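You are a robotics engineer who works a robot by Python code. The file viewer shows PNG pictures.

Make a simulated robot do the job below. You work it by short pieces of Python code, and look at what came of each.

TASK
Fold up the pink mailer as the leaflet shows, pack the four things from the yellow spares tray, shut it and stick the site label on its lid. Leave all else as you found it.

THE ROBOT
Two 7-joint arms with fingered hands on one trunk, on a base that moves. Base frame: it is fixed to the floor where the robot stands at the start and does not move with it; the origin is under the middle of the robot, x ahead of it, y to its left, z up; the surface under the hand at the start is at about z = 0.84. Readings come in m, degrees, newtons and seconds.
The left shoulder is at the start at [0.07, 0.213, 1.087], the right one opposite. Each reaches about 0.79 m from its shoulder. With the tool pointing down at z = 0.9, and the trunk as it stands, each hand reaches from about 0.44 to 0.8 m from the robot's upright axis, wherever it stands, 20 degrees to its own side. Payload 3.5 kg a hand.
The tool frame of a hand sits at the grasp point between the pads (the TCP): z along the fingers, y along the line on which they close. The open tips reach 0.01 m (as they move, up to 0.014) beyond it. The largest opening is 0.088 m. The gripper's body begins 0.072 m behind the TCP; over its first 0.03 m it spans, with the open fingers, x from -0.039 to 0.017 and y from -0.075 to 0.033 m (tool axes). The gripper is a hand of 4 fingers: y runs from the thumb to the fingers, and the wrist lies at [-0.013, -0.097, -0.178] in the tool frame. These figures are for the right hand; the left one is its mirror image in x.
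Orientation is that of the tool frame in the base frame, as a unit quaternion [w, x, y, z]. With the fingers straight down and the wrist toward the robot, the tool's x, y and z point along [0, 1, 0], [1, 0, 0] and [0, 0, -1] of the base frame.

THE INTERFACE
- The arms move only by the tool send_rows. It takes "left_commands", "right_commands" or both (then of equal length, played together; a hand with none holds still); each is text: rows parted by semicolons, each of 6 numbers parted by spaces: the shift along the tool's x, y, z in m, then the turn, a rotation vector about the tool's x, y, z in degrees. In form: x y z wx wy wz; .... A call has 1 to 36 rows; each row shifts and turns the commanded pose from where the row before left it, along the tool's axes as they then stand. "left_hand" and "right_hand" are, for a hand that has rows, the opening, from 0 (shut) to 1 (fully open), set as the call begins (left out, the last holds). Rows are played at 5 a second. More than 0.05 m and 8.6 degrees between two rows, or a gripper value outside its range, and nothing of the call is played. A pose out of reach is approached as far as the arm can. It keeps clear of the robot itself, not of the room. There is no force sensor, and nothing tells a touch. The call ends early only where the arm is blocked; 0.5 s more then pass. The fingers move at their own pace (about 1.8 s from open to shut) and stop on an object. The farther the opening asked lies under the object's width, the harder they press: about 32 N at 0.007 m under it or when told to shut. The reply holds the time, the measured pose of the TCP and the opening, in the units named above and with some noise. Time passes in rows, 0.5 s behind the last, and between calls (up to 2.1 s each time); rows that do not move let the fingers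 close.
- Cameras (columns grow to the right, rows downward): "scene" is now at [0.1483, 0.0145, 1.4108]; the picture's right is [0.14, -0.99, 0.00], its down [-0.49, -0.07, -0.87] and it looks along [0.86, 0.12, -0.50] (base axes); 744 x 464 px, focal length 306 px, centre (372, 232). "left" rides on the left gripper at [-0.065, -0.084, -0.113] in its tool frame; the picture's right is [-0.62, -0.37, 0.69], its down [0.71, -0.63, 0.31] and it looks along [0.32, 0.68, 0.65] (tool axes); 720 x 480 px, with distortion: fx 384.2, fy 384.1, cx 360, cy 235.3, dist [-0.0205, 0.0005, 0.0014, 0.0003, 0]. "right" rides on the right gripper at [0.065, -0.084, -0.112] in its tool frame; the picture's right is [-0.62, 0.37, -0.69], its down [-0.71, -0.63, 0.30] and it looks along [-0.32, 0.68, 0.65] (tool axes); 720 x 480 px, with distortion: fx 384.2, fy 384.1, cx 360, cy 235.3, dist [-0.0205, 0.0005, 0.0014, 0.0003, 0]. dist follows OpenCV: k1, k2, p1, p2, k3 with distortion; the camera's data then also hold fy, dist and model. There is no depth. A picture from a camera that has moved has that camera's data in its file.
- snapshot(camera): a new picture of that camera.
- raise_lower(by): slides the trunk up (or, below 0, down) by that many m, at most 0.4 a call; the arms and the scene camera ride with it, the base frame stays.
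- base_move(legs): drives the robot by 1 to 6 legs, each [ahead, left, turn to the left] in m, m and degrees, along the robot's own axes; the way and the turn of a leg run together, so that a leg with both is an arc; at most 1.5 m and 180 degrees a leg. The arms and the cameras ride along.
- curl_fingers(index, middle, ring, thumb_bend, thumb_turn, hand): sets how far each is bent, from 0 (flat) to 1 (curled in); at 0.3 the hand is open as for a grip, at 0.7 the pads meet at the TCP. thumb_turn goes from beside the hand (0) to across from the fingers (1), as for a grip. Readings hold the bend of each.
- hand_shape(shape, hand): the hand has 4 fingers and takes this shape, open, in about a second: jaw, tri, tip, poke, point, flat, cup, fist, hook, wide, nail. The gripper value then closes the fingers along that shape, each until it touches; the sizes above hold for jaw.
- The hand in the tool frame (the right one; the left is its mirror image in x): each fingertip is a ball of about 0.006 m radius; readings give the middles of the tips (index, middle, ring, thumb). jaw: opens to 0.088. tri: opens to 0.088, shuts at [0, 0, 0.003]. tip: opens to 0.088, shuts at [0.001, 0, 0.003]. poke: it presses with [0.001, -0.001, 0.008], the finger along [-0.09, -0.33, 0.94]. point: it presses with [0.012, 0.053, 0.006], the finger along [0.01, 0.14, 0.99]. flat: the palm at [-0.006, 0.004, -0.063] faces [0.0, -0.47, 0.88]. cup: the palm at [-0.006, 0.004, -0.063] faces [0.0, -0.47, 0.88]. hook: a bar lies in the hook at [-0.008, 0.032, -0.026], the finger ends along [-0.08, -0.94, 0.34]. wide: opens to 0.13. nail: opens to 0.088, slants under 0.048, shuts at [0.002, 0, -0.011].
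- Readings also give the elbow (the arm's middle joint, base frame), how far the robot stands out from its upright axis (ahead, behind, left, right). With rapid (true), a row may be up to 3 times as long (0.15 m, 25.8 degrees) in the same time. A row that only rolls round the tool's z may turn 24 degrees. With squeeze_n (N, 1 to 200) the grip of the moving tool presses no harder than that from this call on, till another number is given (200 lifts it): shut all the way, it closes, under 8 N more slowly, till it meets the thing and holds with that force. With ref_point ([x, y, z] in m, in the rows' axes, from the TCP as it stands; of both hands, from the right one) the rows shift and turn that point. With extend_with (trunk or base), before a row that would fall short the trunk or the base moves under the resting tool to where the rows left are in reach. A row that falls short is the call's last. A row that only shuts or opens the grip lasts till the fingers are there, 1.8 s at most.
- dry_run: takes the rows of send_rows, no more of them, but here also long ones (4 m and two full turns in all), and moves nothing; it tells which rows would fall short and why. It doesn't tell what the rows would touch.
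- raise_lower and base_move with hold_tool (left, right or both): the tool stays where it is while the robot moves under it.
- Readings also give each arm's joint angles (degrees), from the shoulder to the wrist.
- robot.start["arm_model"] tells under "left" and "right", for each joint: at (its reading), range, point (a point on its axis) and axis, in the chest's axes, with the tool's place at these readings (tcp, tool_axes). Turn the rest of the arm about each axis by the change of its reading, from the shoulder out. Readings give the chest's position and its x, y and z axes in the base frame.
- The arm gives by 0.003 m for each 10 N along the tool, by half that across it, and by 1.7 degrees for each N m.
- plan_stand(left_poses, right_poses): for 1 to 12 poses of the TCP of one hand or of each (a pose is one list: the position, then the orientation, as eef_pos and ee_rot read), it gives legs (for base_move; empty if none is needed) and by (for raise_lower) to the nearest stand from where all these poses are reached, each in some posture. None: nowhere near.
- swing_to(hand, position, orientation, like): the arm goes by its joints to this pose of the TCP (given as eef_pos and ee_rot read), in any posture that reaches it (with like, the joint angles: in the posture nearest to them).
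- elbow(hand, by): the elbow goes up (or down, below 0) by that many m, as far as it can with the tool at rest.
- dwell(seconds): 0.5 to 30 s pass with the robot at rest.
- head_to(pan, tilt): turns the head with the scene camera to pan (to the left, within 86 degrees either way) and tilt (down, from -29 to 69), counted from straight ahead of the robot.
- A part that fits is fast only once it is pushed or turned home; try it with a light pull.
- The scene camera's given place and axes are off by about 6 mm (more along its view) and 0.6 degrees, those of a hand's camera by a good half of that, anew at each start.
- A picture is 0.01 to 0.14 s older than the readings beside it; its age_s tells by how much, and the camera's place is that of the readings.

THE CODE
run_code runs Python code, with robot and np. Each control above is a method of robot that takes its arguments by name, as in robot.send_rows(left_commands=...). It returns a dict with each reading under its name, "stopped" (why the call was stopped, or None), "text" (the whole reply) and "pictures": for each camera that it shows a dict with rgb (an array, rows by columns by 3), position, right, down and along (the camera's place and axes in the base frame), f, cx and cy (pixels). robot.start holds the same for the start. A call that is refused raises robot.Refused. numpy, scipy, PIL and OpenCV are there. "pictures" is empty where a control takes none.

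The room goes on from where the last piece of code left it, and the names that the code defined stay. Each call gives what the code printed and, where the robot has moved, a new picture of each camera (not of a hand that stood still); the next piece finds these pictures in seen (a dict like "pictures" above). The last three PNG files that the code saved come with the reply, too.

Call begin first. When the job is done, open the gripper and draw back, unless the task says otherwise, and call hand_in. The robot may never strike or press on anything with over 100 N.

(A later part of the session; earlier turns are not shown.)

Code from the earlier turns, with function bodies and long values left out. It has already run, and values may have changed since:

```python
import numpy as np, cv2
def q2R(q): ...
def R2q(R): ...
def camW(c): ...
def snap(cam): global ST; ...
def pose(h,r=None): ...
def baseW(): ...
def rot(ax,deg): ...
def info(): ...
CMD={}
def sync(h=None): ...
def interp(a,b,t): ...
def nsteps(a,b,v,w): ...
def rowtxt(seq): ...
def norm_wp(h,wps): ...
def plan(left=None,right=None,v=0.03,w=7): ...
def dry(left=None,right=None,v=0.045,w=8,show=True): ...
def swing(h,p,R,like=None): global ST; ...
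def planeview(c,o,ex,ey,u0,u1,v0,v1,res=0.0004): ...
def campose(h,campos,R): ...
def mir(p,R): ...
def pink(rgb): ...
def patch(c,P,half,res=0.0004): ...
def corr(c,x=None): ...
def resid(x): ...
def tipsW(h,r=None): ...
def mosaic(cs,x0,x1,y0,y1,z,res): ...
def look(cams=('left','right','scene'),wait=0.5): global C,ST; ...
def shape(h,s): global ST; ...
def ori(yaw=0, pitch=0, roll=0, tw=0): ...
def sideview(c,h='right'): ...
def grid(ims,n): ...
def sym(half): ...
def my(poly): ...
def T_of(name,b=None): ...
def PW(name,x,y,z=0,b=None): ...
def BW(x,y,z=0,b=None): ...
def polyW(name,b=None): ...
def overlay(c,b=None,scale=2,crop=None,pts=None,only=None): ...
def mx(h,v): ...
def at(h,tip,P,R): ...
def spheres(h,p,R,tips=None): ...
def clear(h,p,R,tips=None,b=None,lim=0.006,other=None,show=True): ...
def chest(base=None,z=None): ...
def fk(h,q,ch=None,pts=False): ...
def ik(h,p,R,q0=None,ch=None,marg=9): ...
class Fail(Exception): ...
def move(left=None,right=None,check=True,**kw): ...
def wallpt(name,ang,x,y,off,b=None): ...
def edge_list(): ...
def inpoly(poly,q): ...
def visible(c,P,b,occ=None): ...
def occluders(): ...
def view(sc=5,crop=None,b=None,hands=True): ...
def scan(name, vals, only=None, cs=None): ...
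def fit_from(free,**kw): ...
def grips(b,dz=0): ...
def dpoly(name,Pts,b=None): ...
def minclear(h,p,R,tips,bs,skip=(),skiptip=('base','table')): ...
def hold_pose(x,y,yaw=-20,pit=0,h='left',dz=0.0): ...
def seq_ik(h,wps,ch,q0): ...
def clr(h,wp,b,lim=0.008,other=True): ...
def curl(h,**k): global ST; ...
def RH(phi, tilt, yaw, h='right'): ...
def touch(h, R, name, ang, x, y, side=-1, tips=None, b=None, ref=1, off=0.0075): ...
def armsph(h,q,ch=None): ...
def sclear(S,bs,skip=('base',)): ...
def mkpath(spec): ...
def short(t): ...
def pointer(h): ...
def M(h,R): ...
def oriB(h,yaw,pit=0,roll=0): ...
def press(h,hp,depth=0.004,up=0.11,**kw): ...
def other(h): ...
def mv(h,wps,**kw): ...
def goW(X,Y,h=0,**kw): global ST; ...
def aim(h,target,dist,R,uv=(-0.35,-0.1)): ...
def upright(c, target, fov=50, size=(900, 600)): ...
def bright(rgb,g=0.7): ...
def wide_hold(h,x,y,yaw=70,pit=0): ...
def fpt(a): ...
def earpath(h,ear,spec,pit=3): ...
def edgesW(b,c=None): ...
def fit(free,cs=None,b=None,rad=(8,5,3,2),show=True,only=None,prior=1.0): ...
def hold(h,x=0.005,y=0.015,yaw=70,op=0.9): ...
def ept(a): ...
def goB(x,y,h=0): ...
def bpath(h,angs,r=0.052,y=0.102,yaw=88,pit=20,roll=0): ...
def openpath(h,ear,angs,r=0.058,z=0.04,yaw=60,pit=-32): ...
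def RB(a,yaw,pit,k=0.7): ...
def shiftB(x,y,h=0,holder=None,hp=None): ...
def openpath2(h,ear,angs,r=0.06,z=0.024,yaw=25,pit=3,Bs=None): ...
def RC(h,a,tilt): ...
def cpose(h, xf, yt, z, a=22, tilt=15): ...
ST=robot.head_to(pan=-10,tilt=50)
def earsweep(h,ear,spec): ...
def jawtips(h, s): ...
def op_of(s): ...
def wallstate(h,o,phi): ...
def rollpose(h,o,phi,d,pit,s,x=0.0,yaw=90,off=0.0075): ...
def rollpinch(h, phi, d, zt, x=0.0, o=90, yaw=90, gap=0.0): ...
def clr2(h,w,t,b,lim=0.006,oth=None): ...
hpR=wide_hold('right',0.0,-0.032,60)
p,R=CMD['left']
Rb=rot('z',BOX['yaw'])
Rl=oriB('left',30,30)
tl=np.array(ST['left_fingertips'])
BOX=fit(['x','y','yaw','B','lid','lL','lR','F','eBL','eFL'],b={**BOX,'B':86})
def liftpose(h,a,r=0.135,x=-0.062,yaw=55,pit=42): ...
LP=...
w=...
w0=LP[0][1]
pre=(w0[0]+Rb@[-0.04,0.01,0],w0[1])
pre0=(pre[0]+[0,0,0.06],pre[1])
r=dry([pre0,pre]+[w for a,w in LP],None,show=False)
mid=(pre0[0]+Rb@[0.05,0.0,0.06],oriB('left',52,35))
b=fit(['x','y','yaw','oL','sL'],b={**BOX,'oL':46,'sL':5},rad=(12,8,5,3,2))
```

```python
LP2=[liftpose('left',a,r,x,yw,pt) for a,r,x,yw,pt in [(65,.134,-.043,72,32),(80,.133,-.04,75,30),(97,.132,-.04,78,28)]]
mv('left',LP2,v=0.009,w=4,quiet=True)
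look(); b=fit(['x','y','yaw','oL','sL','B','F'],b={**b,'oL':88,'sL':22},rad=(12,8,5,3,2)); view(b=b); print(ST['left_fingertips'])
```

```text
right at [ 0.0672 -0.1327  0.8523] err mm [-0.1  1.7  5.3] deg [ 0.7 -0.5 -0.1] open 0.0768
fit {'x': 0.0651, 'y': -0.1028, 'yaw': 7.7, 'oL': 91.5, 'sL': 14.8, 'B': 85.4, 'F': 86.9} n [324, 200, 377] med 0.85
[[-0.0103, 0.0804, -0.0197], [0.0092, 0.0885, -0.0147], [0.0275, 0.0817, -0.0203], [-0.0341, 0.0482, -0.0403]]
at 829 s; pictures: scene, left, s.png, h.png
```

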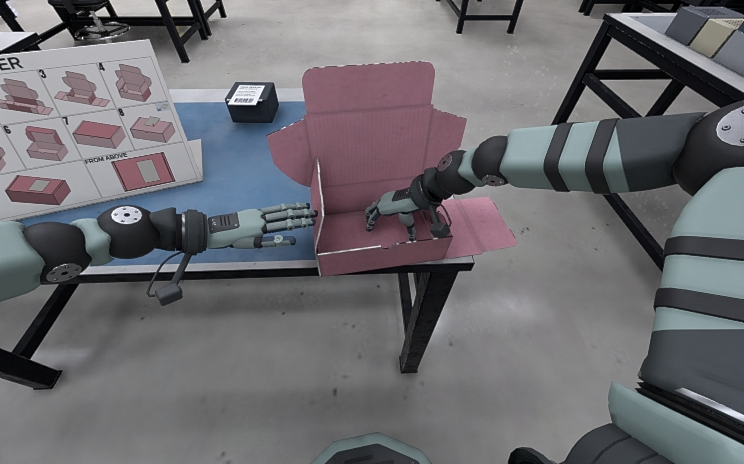

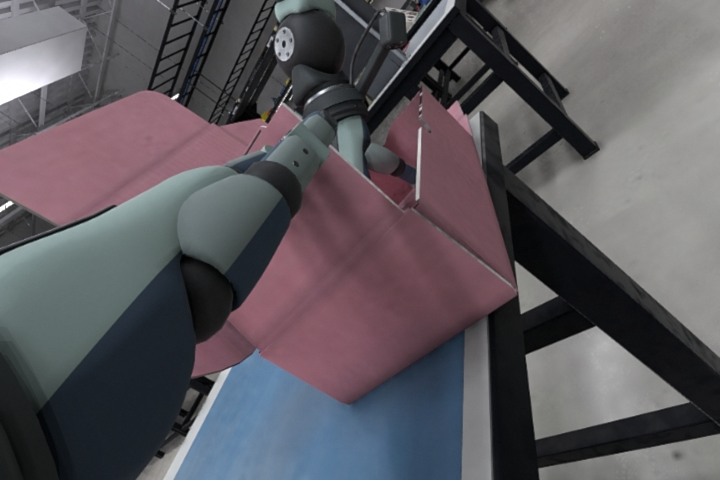

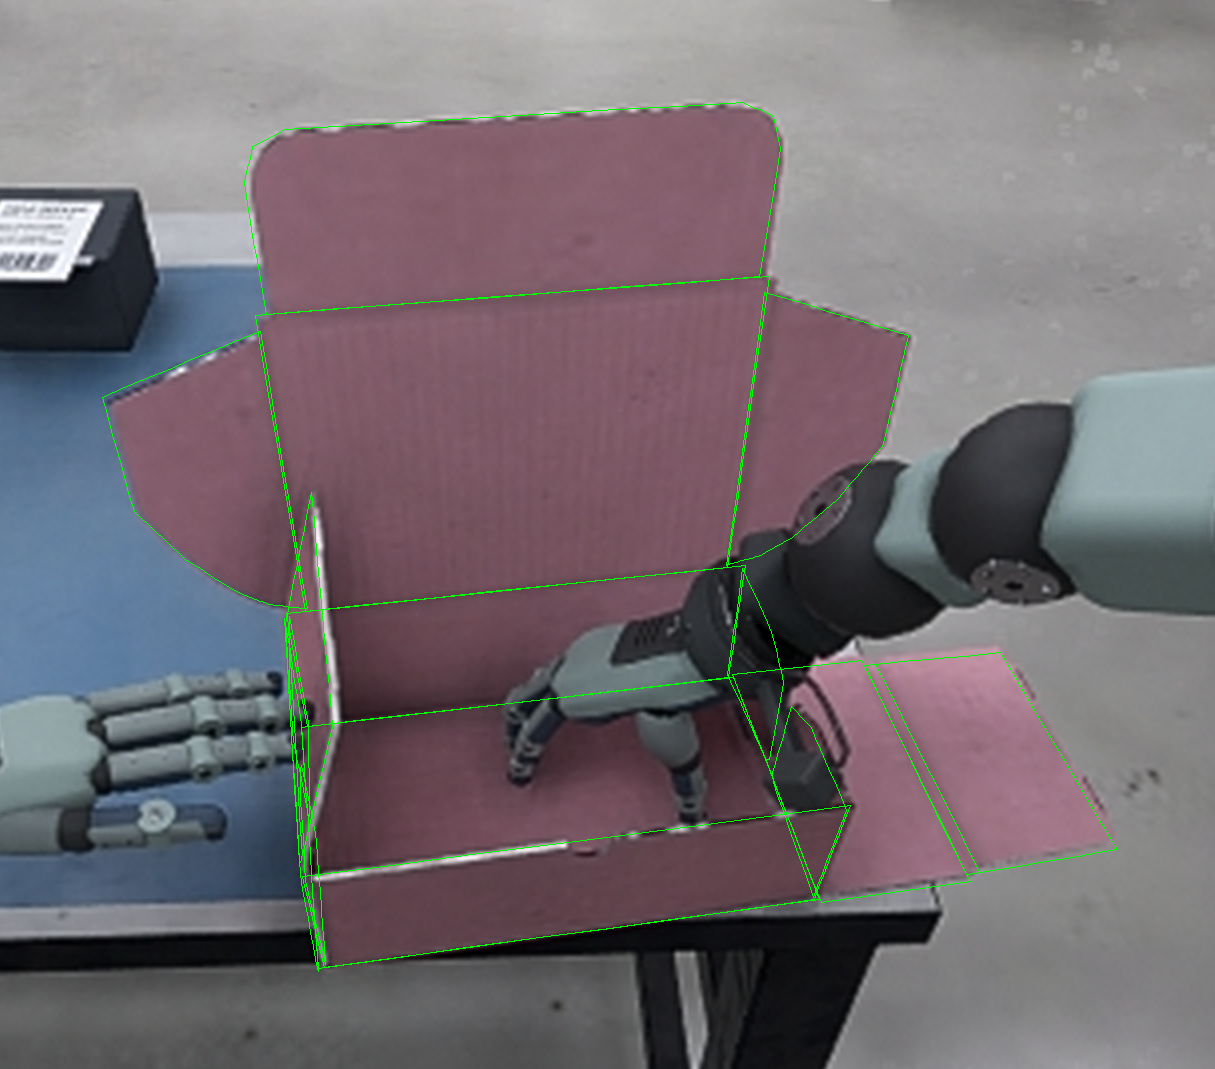

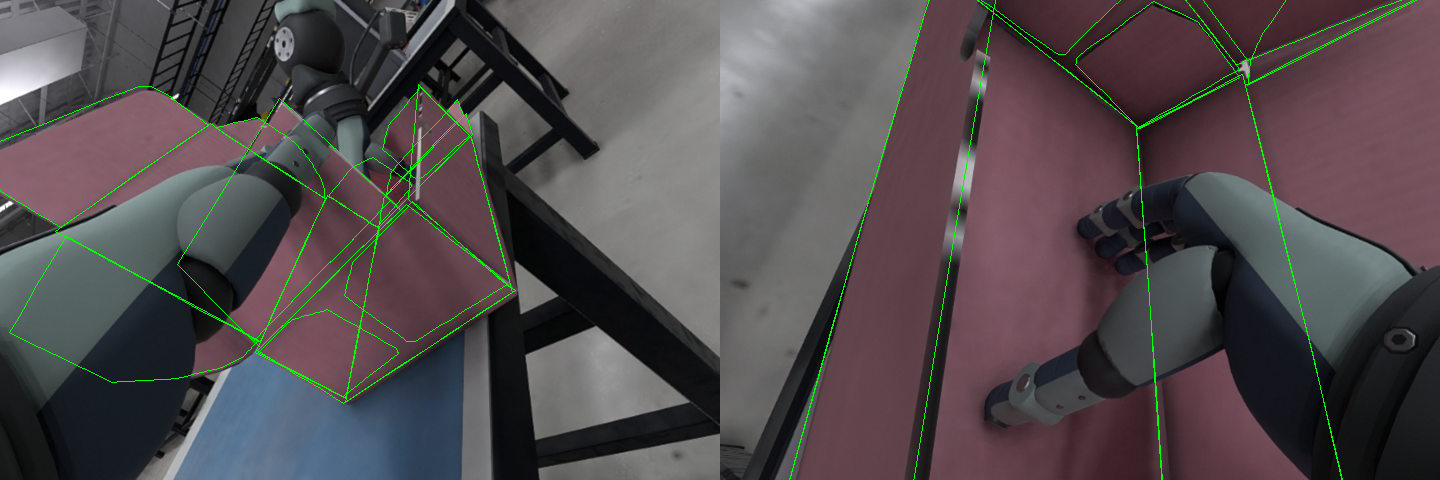

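```python
LB=[liftpose('left',a,r,x,yw,pt) for a,r,x,yw,pt in [(80,.133,-.04,78,30),(60,.135,-.04,78,32),(40,.14,-.04,78,32)]]
p,R=LB[-1]
mv('left',LB+[(p+Rb@[0,0.05,0.035],R)],v=0.015,w=5,quiet=True)
shape('left','jaw'); move(left=(CMD['left'][0],None),right=(None,None),lh=op_of(0.075),hold=4,quiet=True)
look(); BOX['oL']=scan('oL',np.arange(30,70,2.),only=['oL','iL']); BOX=fit(['x','y','yaw','oL','sL','B','F','lid'],rad=(12,8,5,3,2)); view(); print(ST['left_fingertips'],CMD['left'][0])
```

```text
right at [ 0.0674 -0.1328  0.8524] err mm [0.1 1.6 5.4] deg [ 0.5 -0.6 -0.1] open 0.0771
right at [ 0.0672 -0.1324  0.8528] err mm [-0.1  2.   5.8] deg [ 0.7 -0.5 -0.1] open 0.0771
fit {'x': 0.0656, 'y': -0.1041, 'yaw': 7.8, 'oL': 55.4, 'sL': 6.3, 'B': 86.7, 'F': 86.6, 'lid': -1.3} n [291, 183, 407] med 0.60
[[-0.0055, 0.0369, 0.0043], [0.0094, 0.0362, 0.0032], [0.0234, 0.0382, 0.0005], [0.0001, -0.0373, 0.0021]] [-0.0461  0.233   0.9044]
at 837 s; pictures: scene, left, s.png, h.png
```

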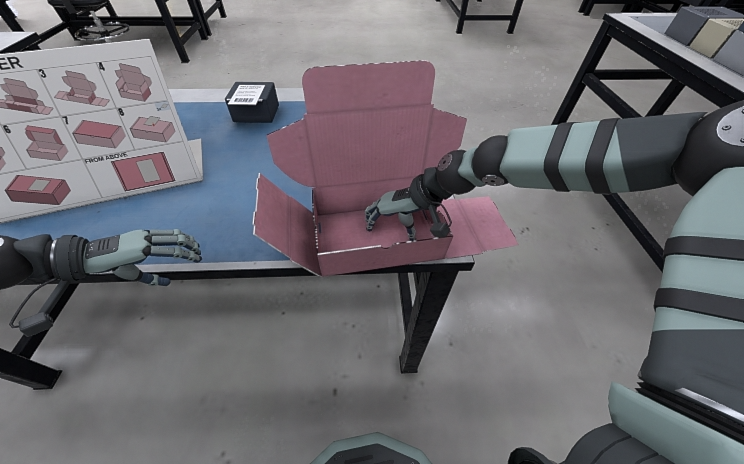

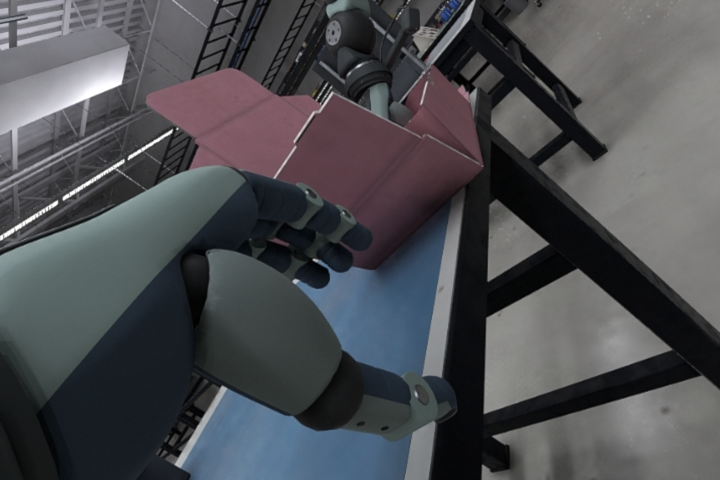

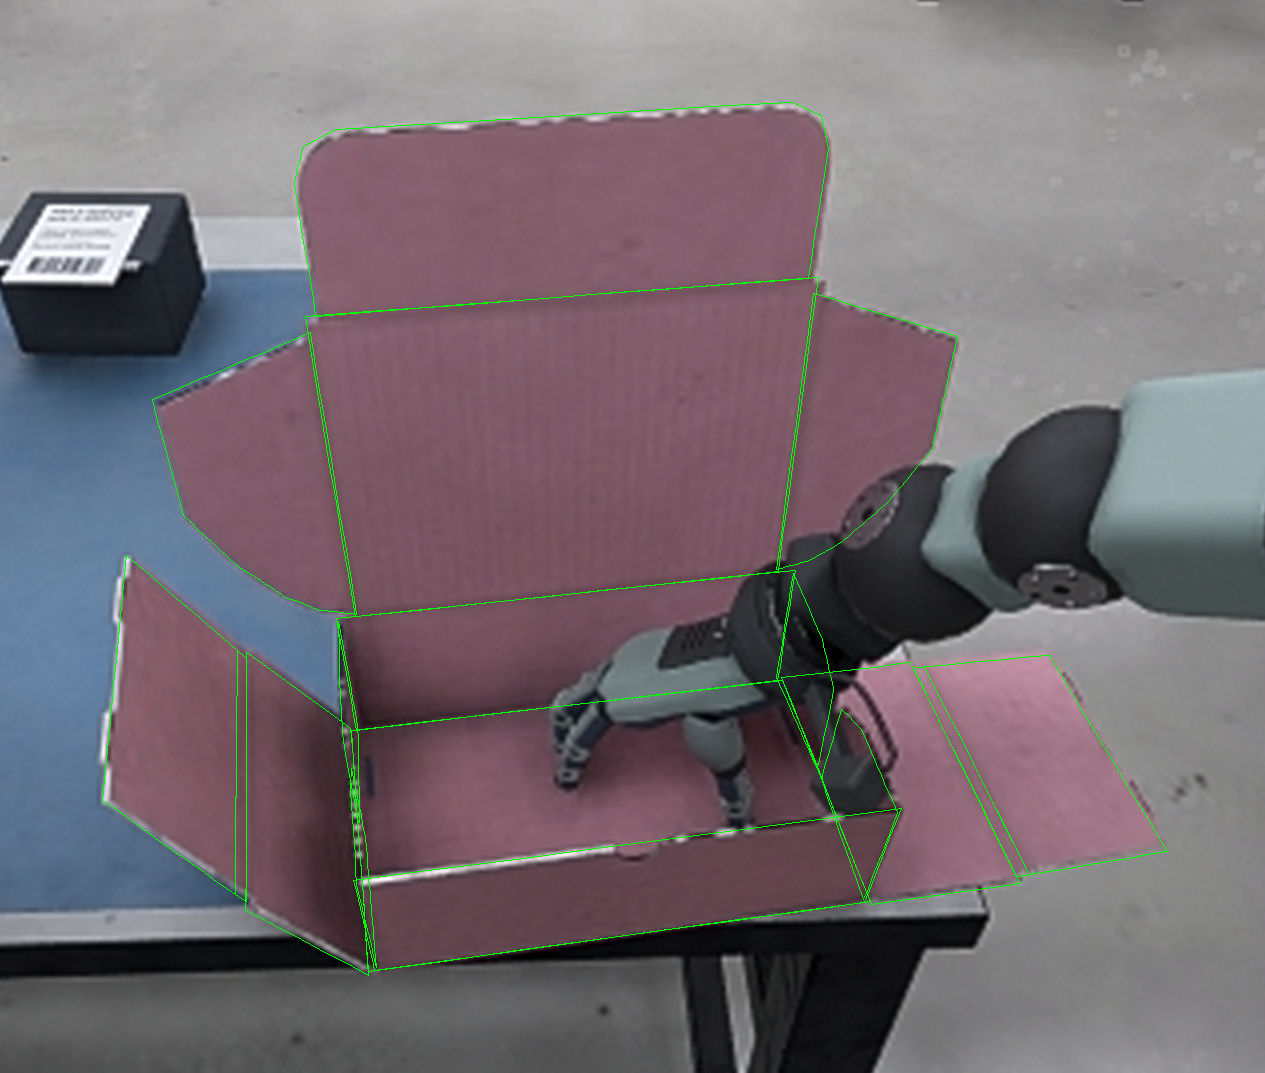

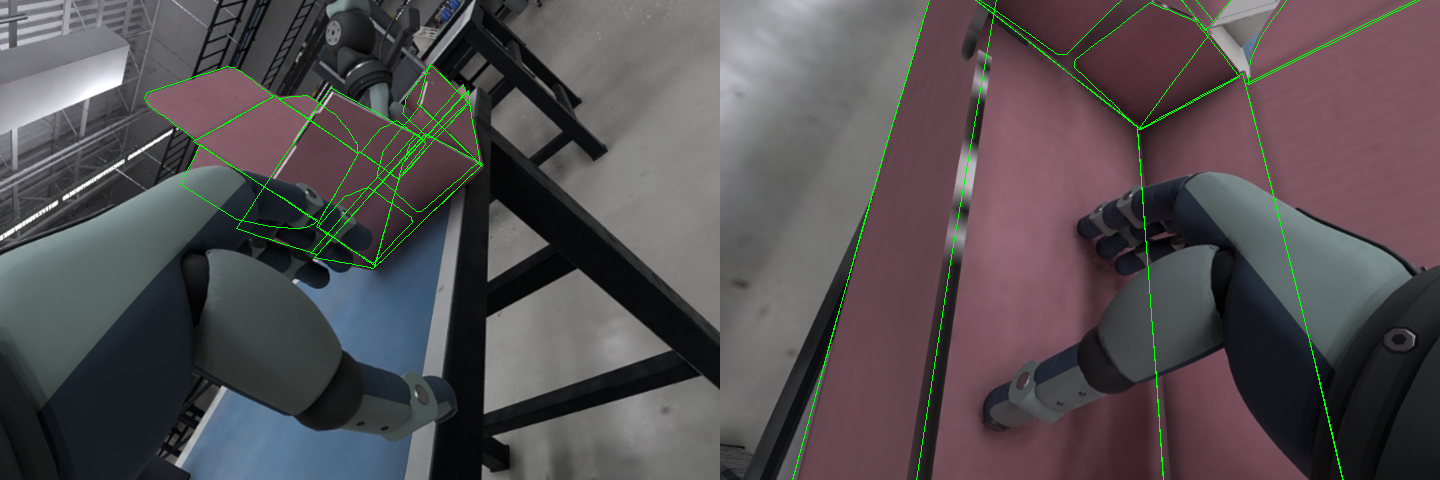

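```python
Rb=rot('z',BOX['yaw']); BOX['B']=85.8; BOX['lid']=0; BOX['y']=-0.1043
XR=0.004
A=[rollpose('left',o,phi,d,pit,0.075,x=XR) for o,phi,d,pit in [(45,6,.052,55),(55,6,.052,55),(70,15,.052,55),(88,20,.051,53),(90.5,38,.05,50),(90.5,58,.048,46)]]
w,t,b,s,pit=rollpinch('left',80,.047,.049,x=XR,o=90.5,gap=0.001); print(s,pit); A.append((w,t,b))
print([clr2('left',*a,oth=spheres('right',*pose('right'))) for a in A])
w0=A[0][0]; pre=(w0[0]+Rb@[0,0.03,0.005],w0[1])
mv('left',[pre],quiet=True); mv('left',[w0],v=0.015,quiet=True)
mv('left',[a[0] for a in A[1:]],v=0.007,w=3)
look(); b=fit(['x','y','yaw','oL','sL','iL','B','F'],b=A[-1][2],rad=(12,8,5,3,2)); view(b=b); print(ST['left_fingertips'])
```

```text
0.07650511923350603 40.21416499702664
[{'f0/iL': 0, 'f1/iL': 0, 'f2/iL': 1}, {'f0/iL': 0, 'f1/iL': 0, 'f2/iL': 2}, {'f0/iL': 1, 'f1/iL': 1, 'f2/iL': 3}, {'f0/iL': 1, 'f1/iL': 1, 'f2/iL': 3}, {'f0/iL': 0, 'f1/iL': 0, 'f2/iL': 3}, {'thumb/oL': 5, 'f0/iL': 1, 'f1/iL': 1, 'f2/iL': 3}, {'thumb/eFL': 5, 'thumb/oL': 2, 'f0/iL': 0, 'f1/iL': 0, 'f2/iL': 3}]
right at [ 0.0671 -0.1328  0.8524] err mm [-0.2  1.6  5.4] deg [ 0.7 -0.7 -0.1] open 0.077
right at [ 0.0674 -0.133   0.8526] err mm [0.1 1.4 5.6] deg [ 0.8 -0.7 -0.2] open 0.0771
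left at [ 0.0459 -0.0038  0.9218] err mm [-0.6 -1.9  1.5] deg [-0.1  0.3  0. ] open 0.0614
right at [ 0.0671 -0.1329  0.8524] err mm [-0.2  1.5  5.4] deg [ 0.7 -0.6 -0.2] open 0.0796
fit {'x': 0.0654, 'y': -0.1042, 'yaw': 8.4, 'oL': 93.4, 'sL': 8.8, 'iL': 66.1, 'B': 86.4, 'F': 86.6} n [101, 218, 318] med 0.60
[[-0.0042, 0.0371, 0.0028], [0.0091, 0.0382, 0.0042], [0.0234, 0.0382, 0.0005], [0.0001, -0.0373, 0.0021]]
at 846 s; pictures: scene, left, s.png, h.png
```

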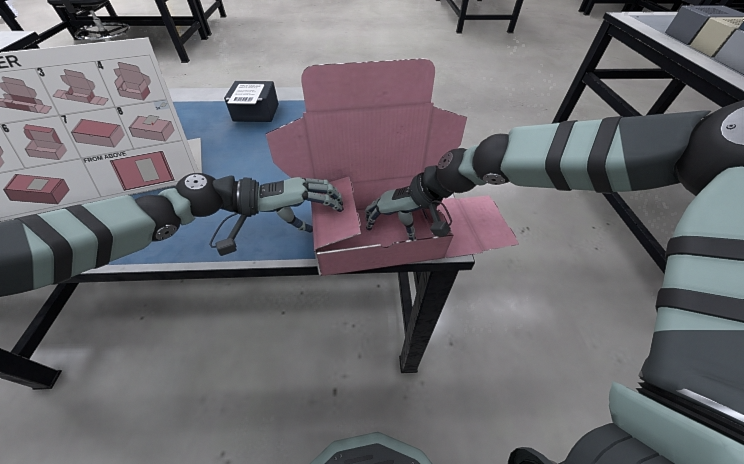

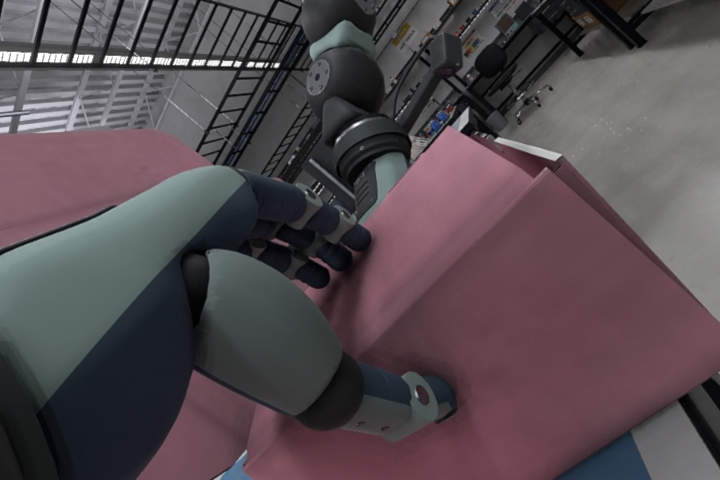

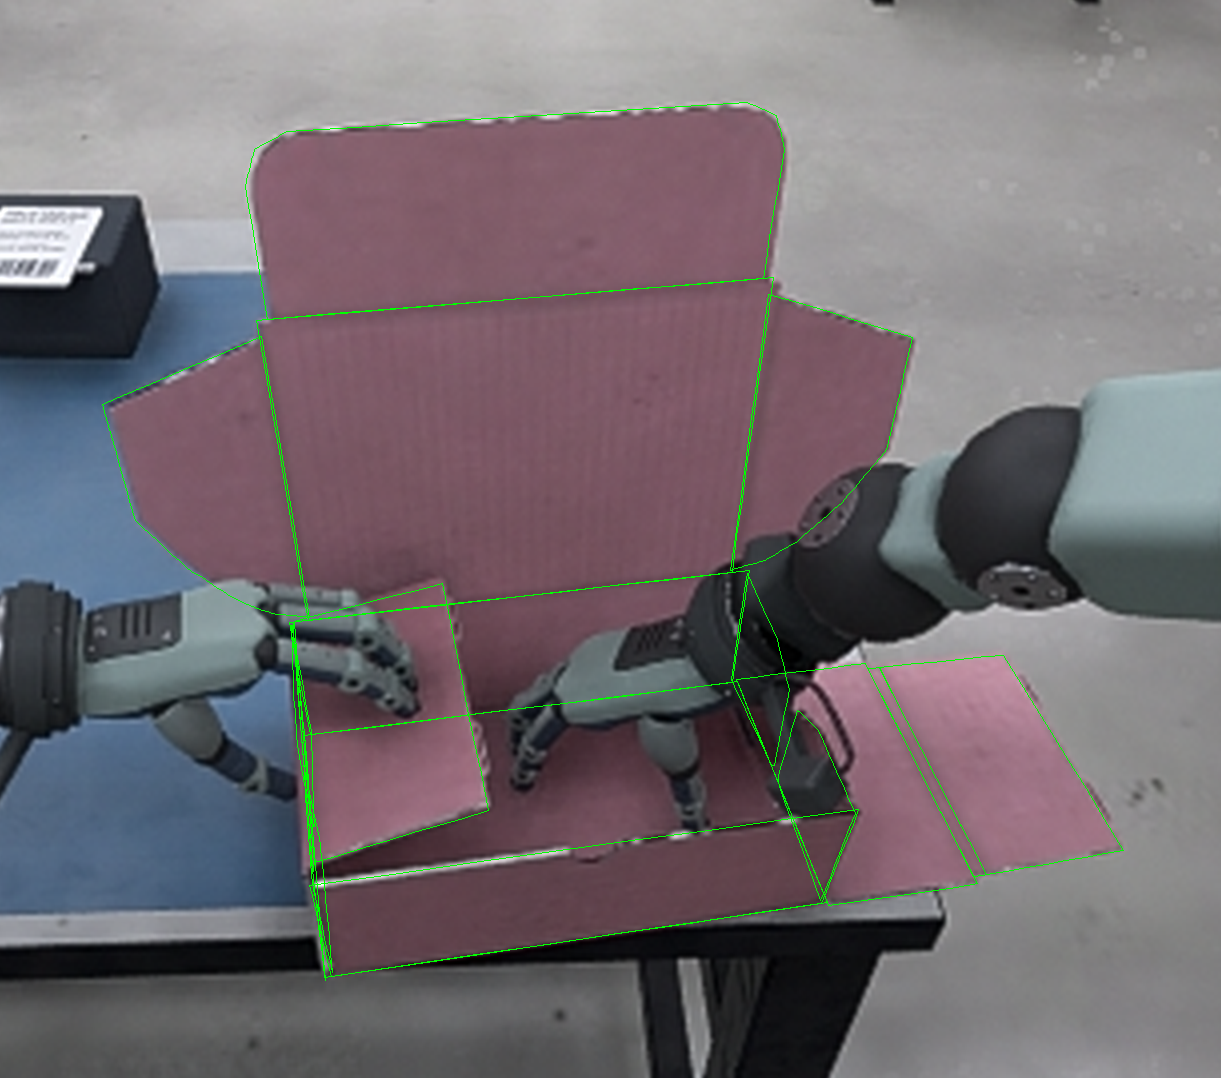

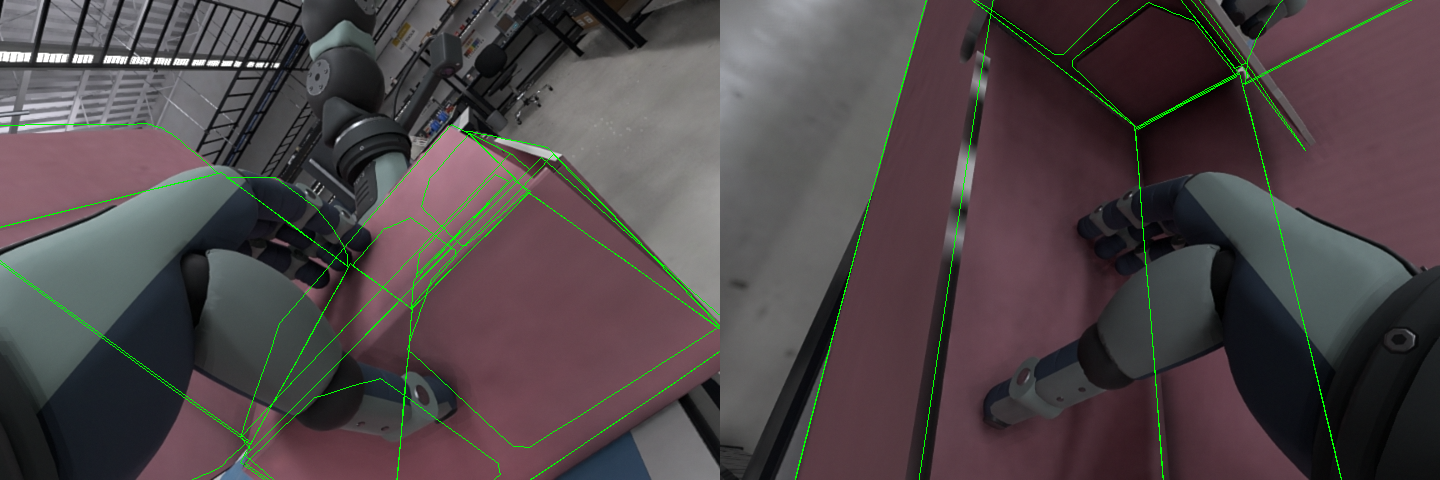

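```python
def rollsteps(h,phis,x=0.004,gap=0.002,d=0.045):
    k='lh' if h=='left' else 'rh'
    for phi in phis:
        zt=np.interp(phi,[80,140,180],[0.049,0.043,0.036])
        w,t,b,s,pit=rollpinch(h,phi,d,zt,x=x,o=90.5,gap=gap)
        move(**{h:w,other(h):(None,None),k:op_of(s)},v=0.012,w=8,quiet=True,check=False)
        print(phi,'s %.4f pit %.0f'%(s,pit),'open',ST[h+'_opening'],'err',((pose(h)[0]-w[0])@Rb*1000).round(1))
    return b
b=rollsteps('left',[92,103,114,125])
look(); b=fit(['x','y','yaw','iL','B','F'],b=b,rad=(12,8,5,3,2)); view(b=b); print(ST['left_fingertips'])
```

```text
right at [ 0.0669 -0.133   0.852 ] err mm [-0.4  1.3  5. ] deg [ 0.5 -0.5 -0.1] open 0.0783
92 s 0.0725 pit 34 open 0.0606 err [-0.3 -0.4  1.3]
right at [ 0.0673 -0.1331  0.8522] err mm [0.  1.3 5.2] deg [ 0.6 -0.6 -0.1] open 0.0784
103 s 0.0689 pit 28 open 0.0549 err [-0.7  0.   1. ]
right at [ 0.0675 -0.1326  0.8529] err mm [0.1 1.8 5.9] deg [ 0.7 -0.7 -0.1] open 0.0784
114 s 0.0645 pit 22 open 0.0507 err [ 0.4 -1.7  2.5]
right at [ 0.0681 -0.1331  0.8527] err mm [0.8 1.3 5.7] deg [ 0.7 -0.7 -0.1] open 0.079
125 s 0.0594 pit 16 open 0.0449 err [-1.4 -1.6  1.6]
fit {'x': 0.0653, 'y': -0.1037, 'yaw': 8.1, 'iL': 59.1, 'B': 86.8, 'F': 85.6} n [268, 96, 304] med 0.49
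[[-0.0059, 0.0284, 0.0043], [0.0091, 0.0293, 0.0029], [0.0233, 0.0261, 0.0], [0.0005, -0.0266, 0.0017]]
at 850 s; pictures: scene, left, s.png, h.png
```

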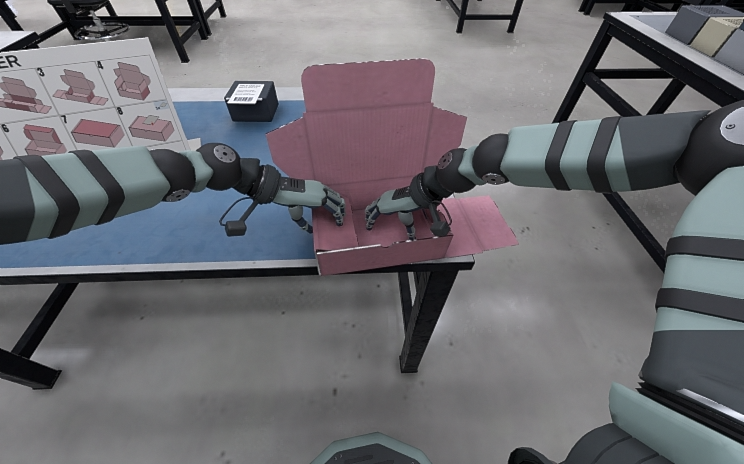

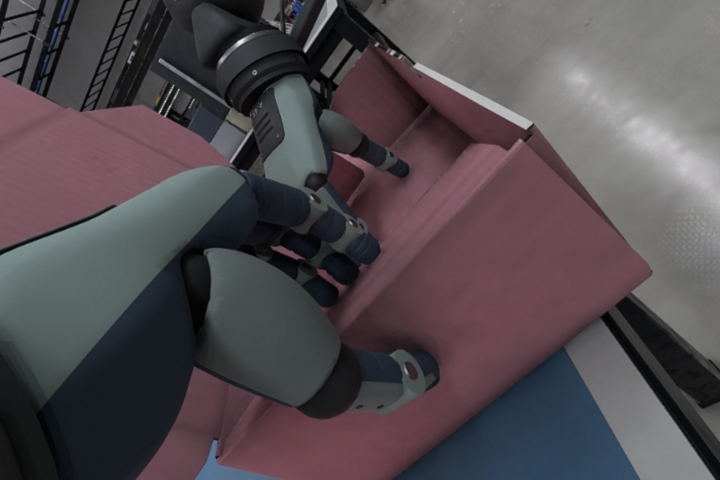

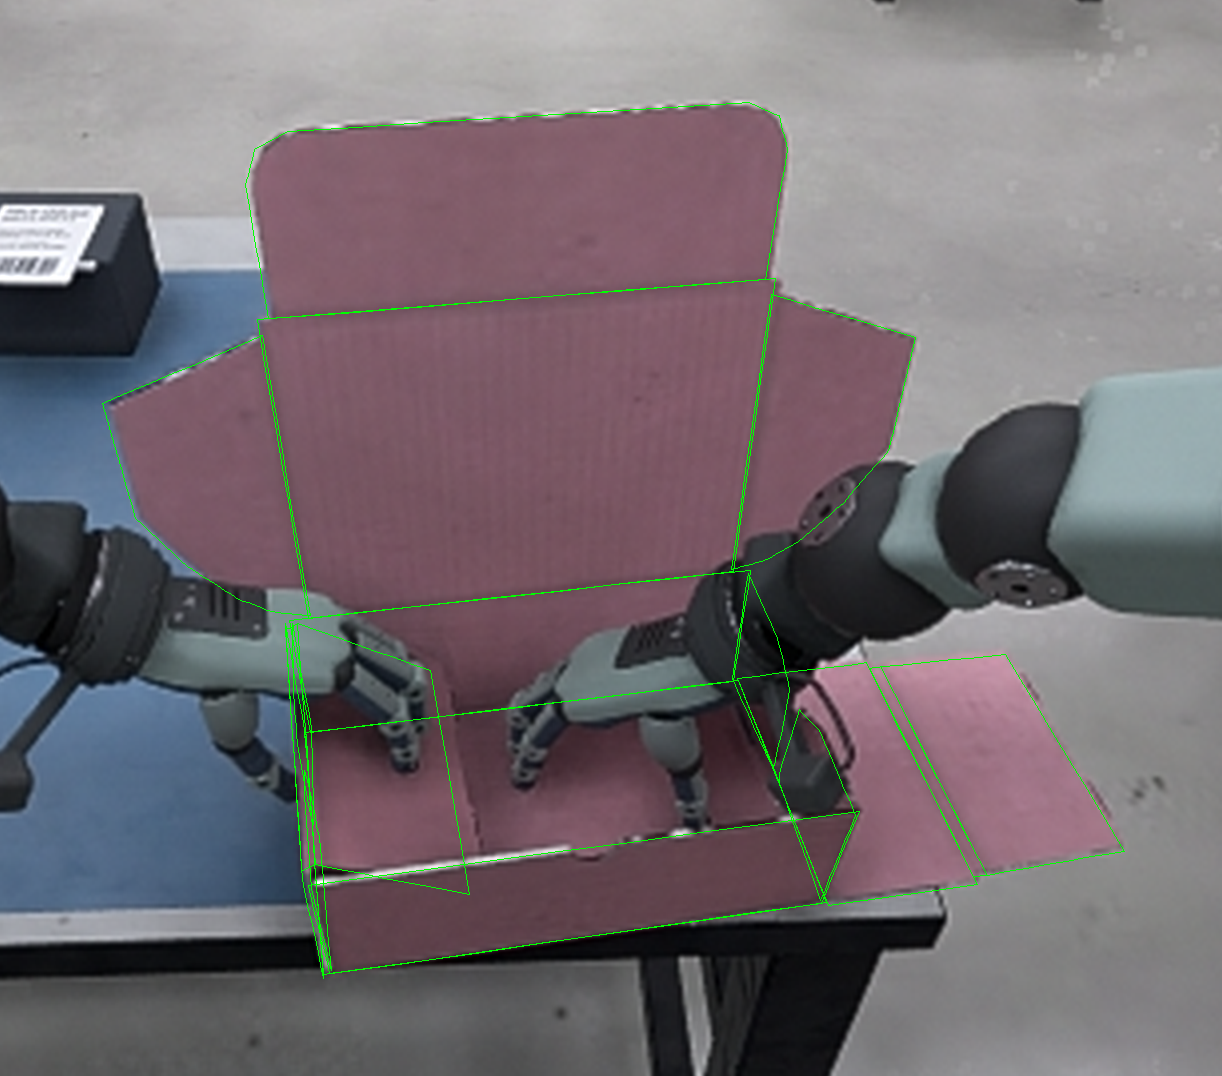

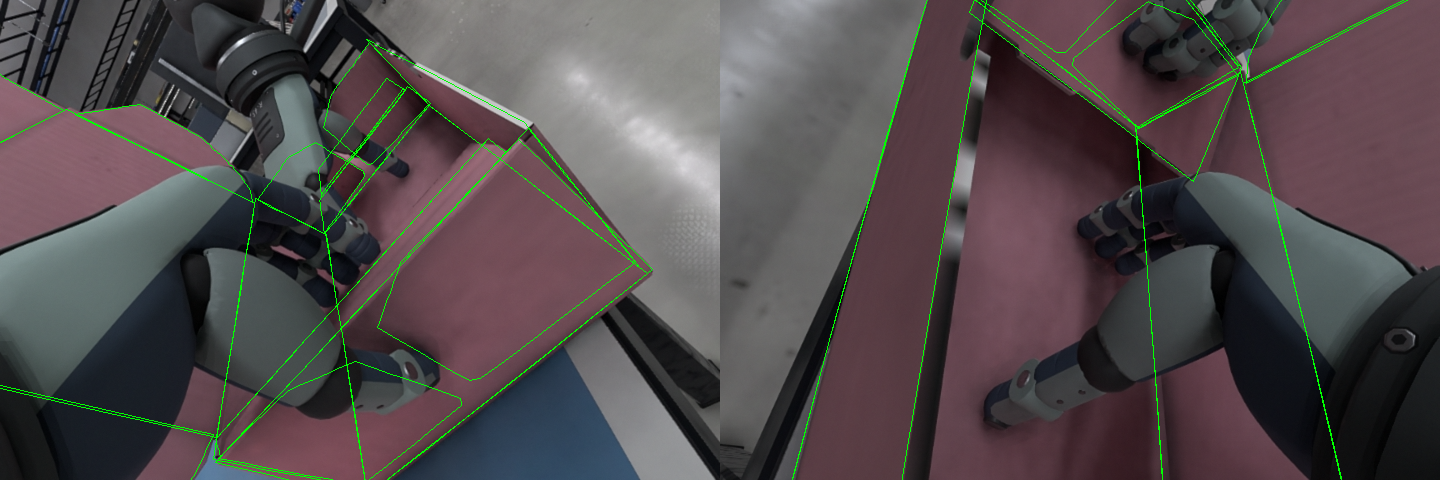

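```python
b=rollsteps('left',[134,143,152,160])
look(); b=fit(['x','y','yaw','iL','B','F'],b=b,rad=(12,8,5,3,2)); view(b=b,hands=False); print(ST['left_fingertips'])
from PIL import Image
Image.fromarray(bright(C['right']['rgb']) if False else C['right']['rgb']).crop((200,0,620,280)).resize((1260,840),Image.LANCZOS).point(lambda v:min(255,int(255*(v/255)**0.6))).save('r.png')
```

```text
right at [ 0.068  -0.1329  0.8526] err mm [0.7 1.5 5.6] deg [ 0.6 -0.6 -0.1] open 0.0777
134 s 0.0547 pit 11 open 0.04 err [-0.5 -1.2  1.6]
right at [ 0.0679 -0.133   0.8527] err mm [0.6 1.4 5.7] deg [ 0.7 -0.5 -0.1] open 0.0781
143 s 0.0496 pit 7 open 0.0379 err [-0.2 -2.5  1.8]
right at [ 0.0678 -0.133   0.8528] err mm [0.5 1.3 5.8] deg [ 0.7 -0.7 -0.1] open 0.0773
152 s 0.0441 pit 3 open 0.0326 err [-0.9 -3.4  1.3]
right at [ 0.0686 -0.1336  0.8526] err mm [1.3 0.7 5.6] deg [ 0.7 -0.7 -0.1] open 0.0765
160 s 0.0388 pit -1 open 0.0262 err [-0.2  0.3  2.5]
fit {'x': 0.0652, 'y': -0.1042, 'yaw': 8.1, 'iL': 69.5, 'B': 86.6, 'F': 86.7} n [254, 110, 293] med 0.49
[[-0.0053, 0.0171, 0.0036], [0.0094, 0.0196, 0.0018], [0.0231, 0.0179, -0.0001], [-0.0004, -0.018, 0.0019]]
at 854 s; pictures: scene, left, s.png, r.png
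```

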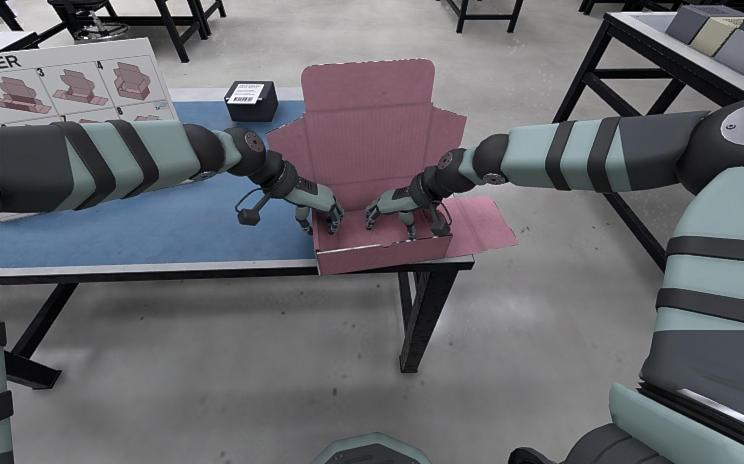

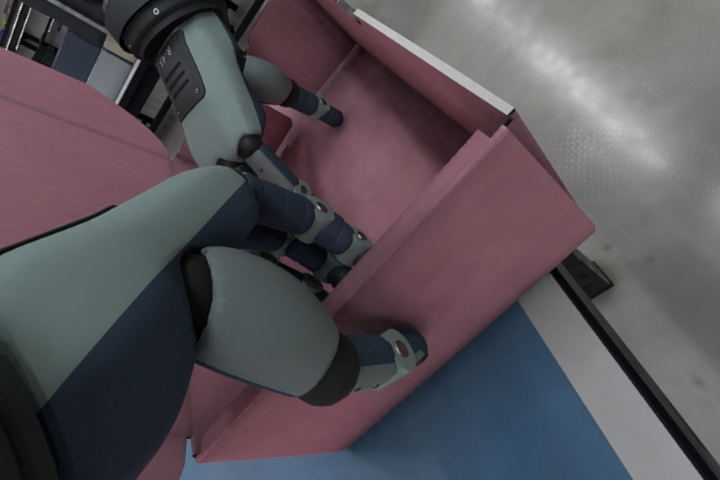

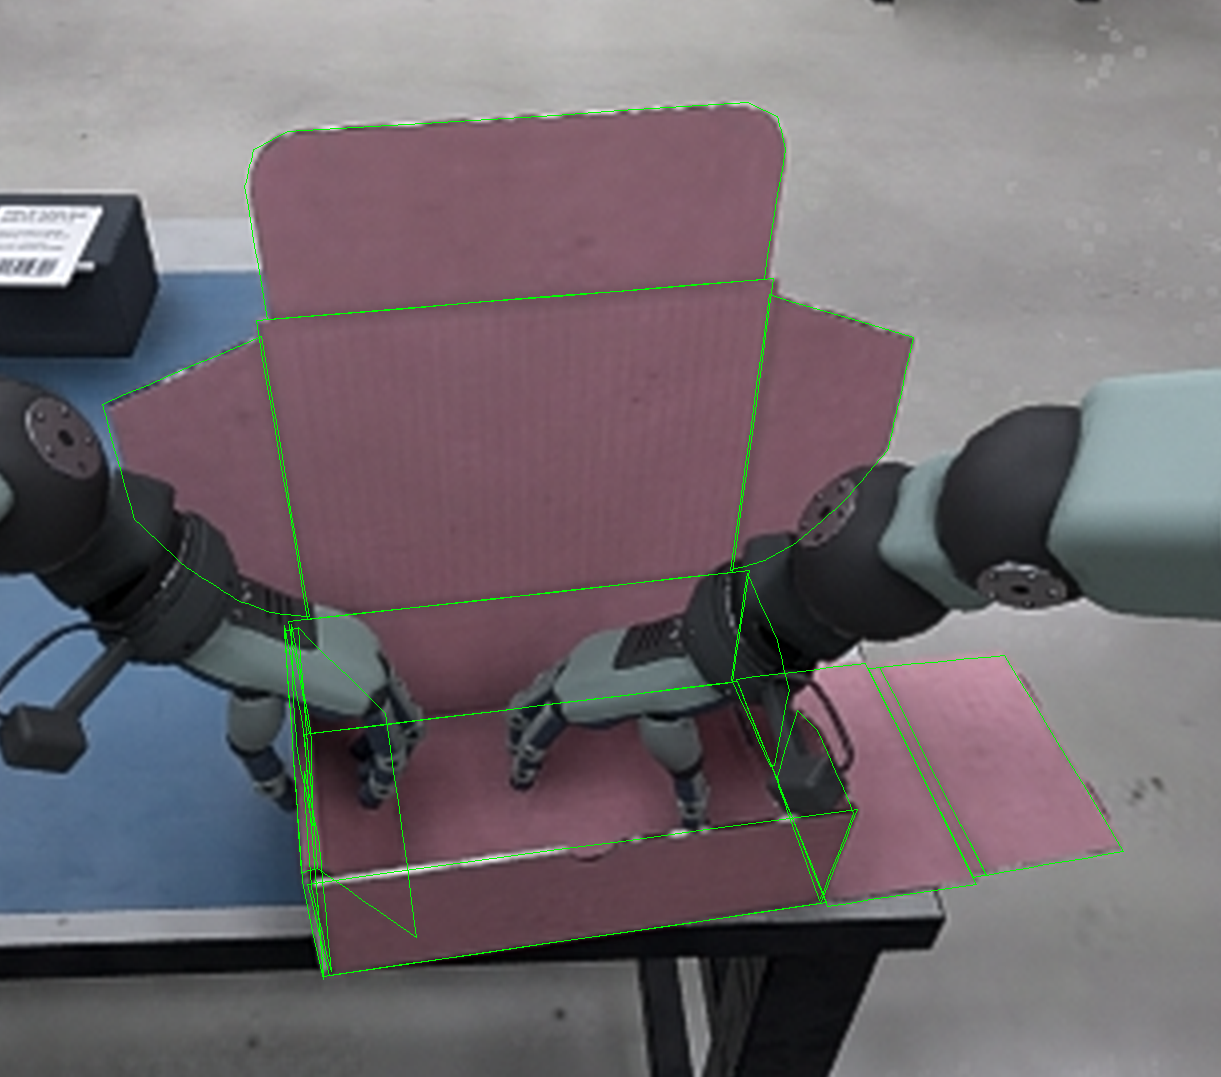

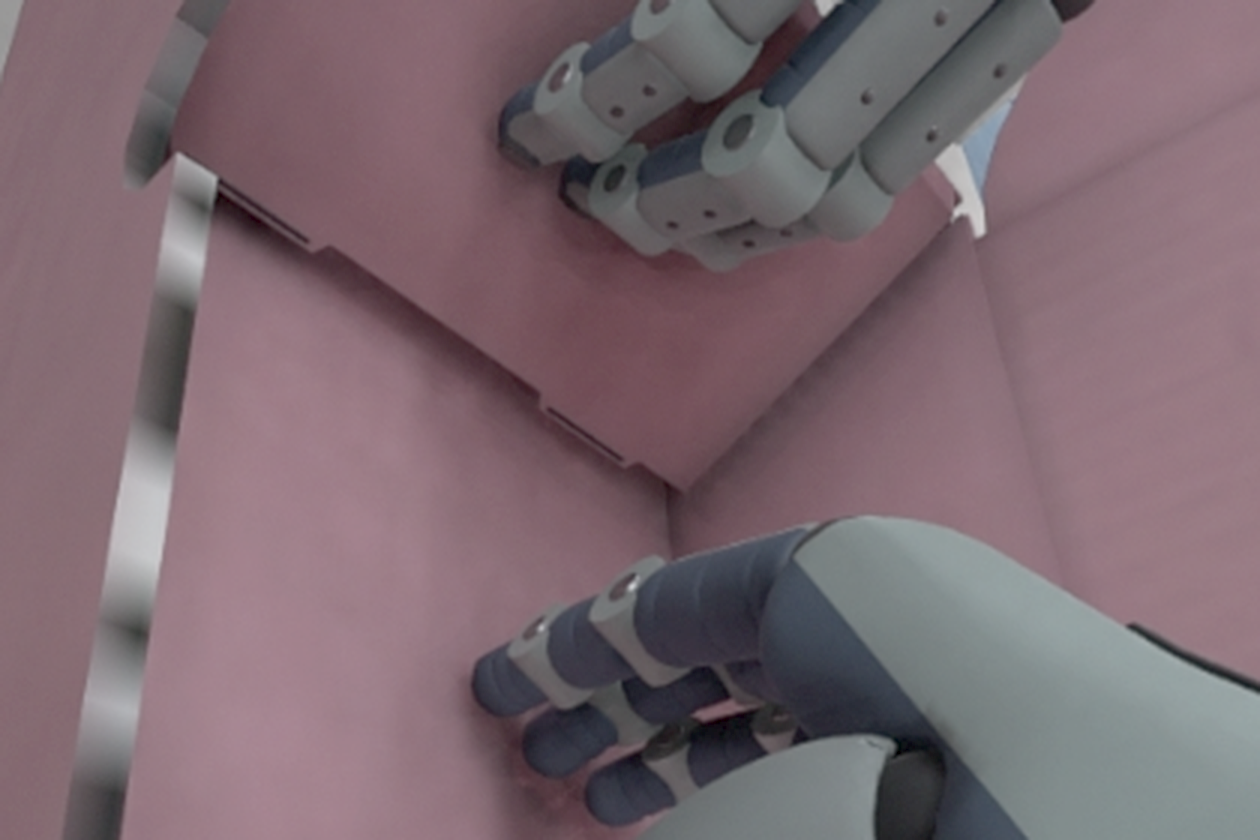

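```python
def zoom(cam,box,k=3,g=0.6,name='r.png'):
    im=Image.fromarray(C[cam]['rgb']).crop(box); im=im.resize((im.width*k,im.height*k),Image.LANCZOS).point(lambda v:min(255,int(255*(v/255)**g)))
    if name: im.save(name)
    return im
b=rollsteps('left',[166,172,178],gap=0.001)
look(); print(ST['left_fingertips']); zoom('right',(200,0,620,280))
```

```text
right at [ 0.0686 -0.1336  0.8522] err mm [1.3 0.7 5.2] deg [ 0.6 -0.6 -0.1] open 0.0768
166 s 0.0336 pit -3 open 0.0233 err [-0.9 -0.9  1.3]
left at [0.0443 0.0077 0.8868] err mm [-0.5 -3.1  3.2] deg [-0.2 -0.2 -0.1] open 0.0193
right at [ 0.067  -0.1347  0.8513] err mm [-0.4 -0.4  4.3] deg [ 0.6 -0.6 -0.1] open 0.0774
172 s 0.0293 pit -5 open 0.0193 err [-0.9 -3.   3.2]
left at [0.0445 0.0087 0.8865] err mm [ 0.1 -4.2  4.2] deg [-0.5 -0.2  0. ] open 0.0171
right at [ 0.0672 -0.1344  0.8514] err mm [-0.1 -0.   4.4] deg [ 0.7 -0.5 -0.1] open 0.0785
178 s 0.0247 pit -7 open 0.0171 err [-0.5 -4.2  4.2]
[[-0.005, 0.0145, 0.0034], [0.01, 0.0157, 0.0016], [0.023, 0.0136, -0.0008], [-0.0006, -0.0137, 0.002]]
at 857 s; pictures: scene, left, r.png
```

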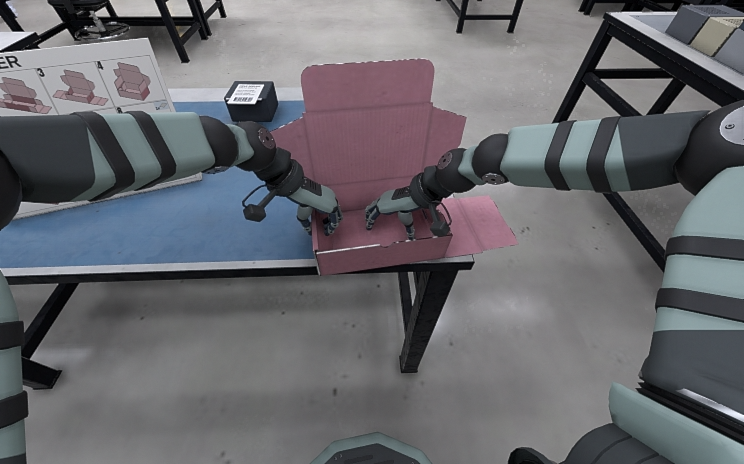

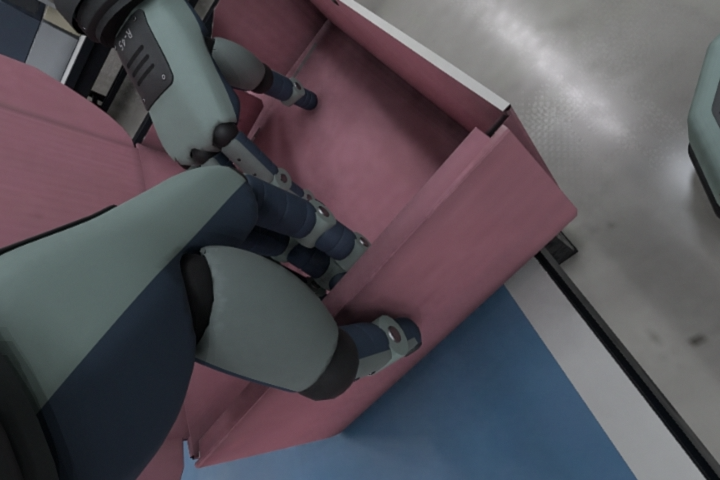

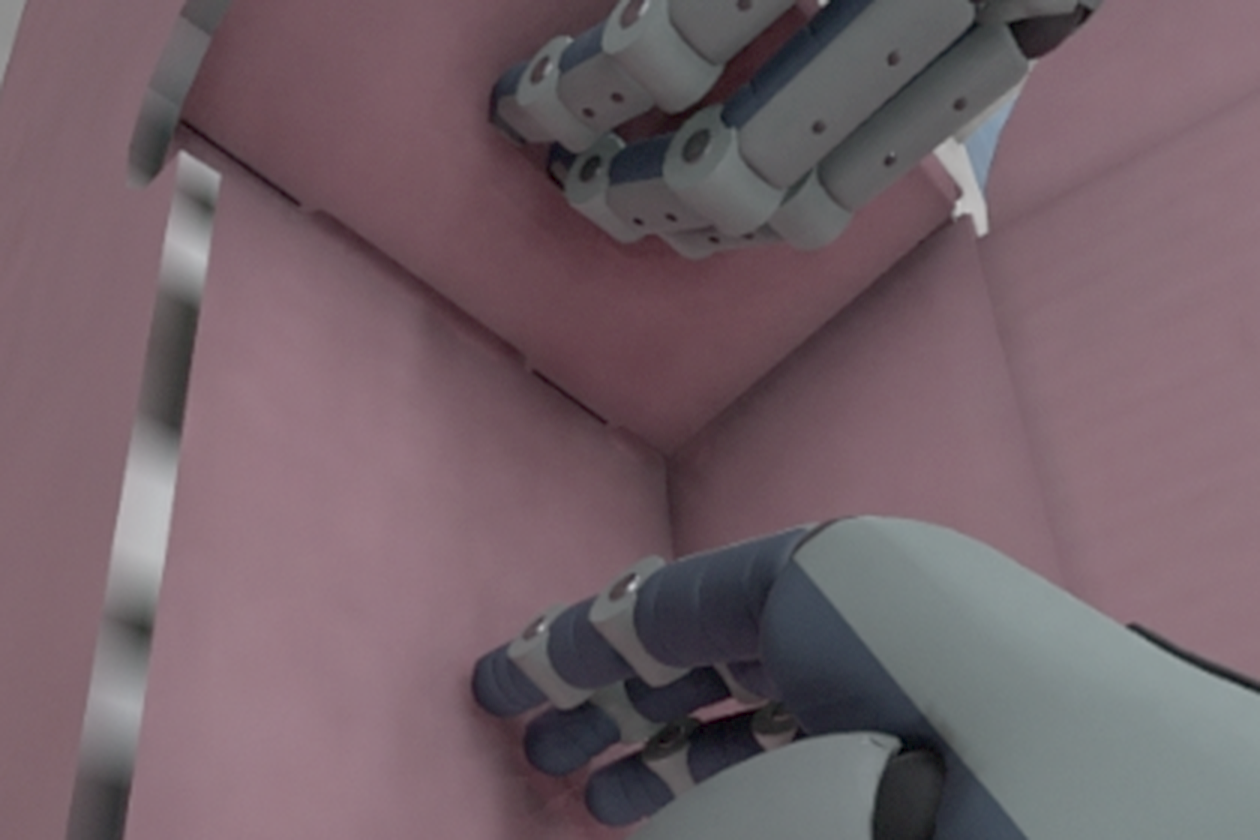

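```python
p,R=CMD['left']
mv('left',[(p+[0,0,0.004]+Rb@[0,-0.001,0],R)],v=0.003,quiet=True); print(ST['left_opening'],((pose('left')[0]-CMD['left'][0])@Rb*1000).round(1))
mv('left',[(CMD['left'][0],R)],lh=0.06,hold=4,quiet=True); print(ST['left_opening'],((pose('left')[0]-CMD['left'][0])@Rb*1000).round(1))
look(); print(ST['left_fingertips']); zoom('right',(200,0,620,280))
```

```text
right at [ 0.0684 -0.1341  0.8524] err mm [1.1 0.2 5.4] deg [ 0.7 -0.5 -0.1] open 0.0772
0.0172 [-1.4 -3.1  0.4]
right at [ 0.0676 -0.1317  0.8528] err mm [0.2 2.6 5.8] deg [ 0.6 -0.6 -0.1] open 0.0774
0.0122 [-0.6  0.6 -1.8]
[[-0.004, 0.0078, 0.0019], [0.0089, 0.0098, 0.0008], [0.0223, 0.0086, -0.0012], [0.0007, -0.008, 0.0014]]
at 859 s; pictures: scene, left, r.png
```

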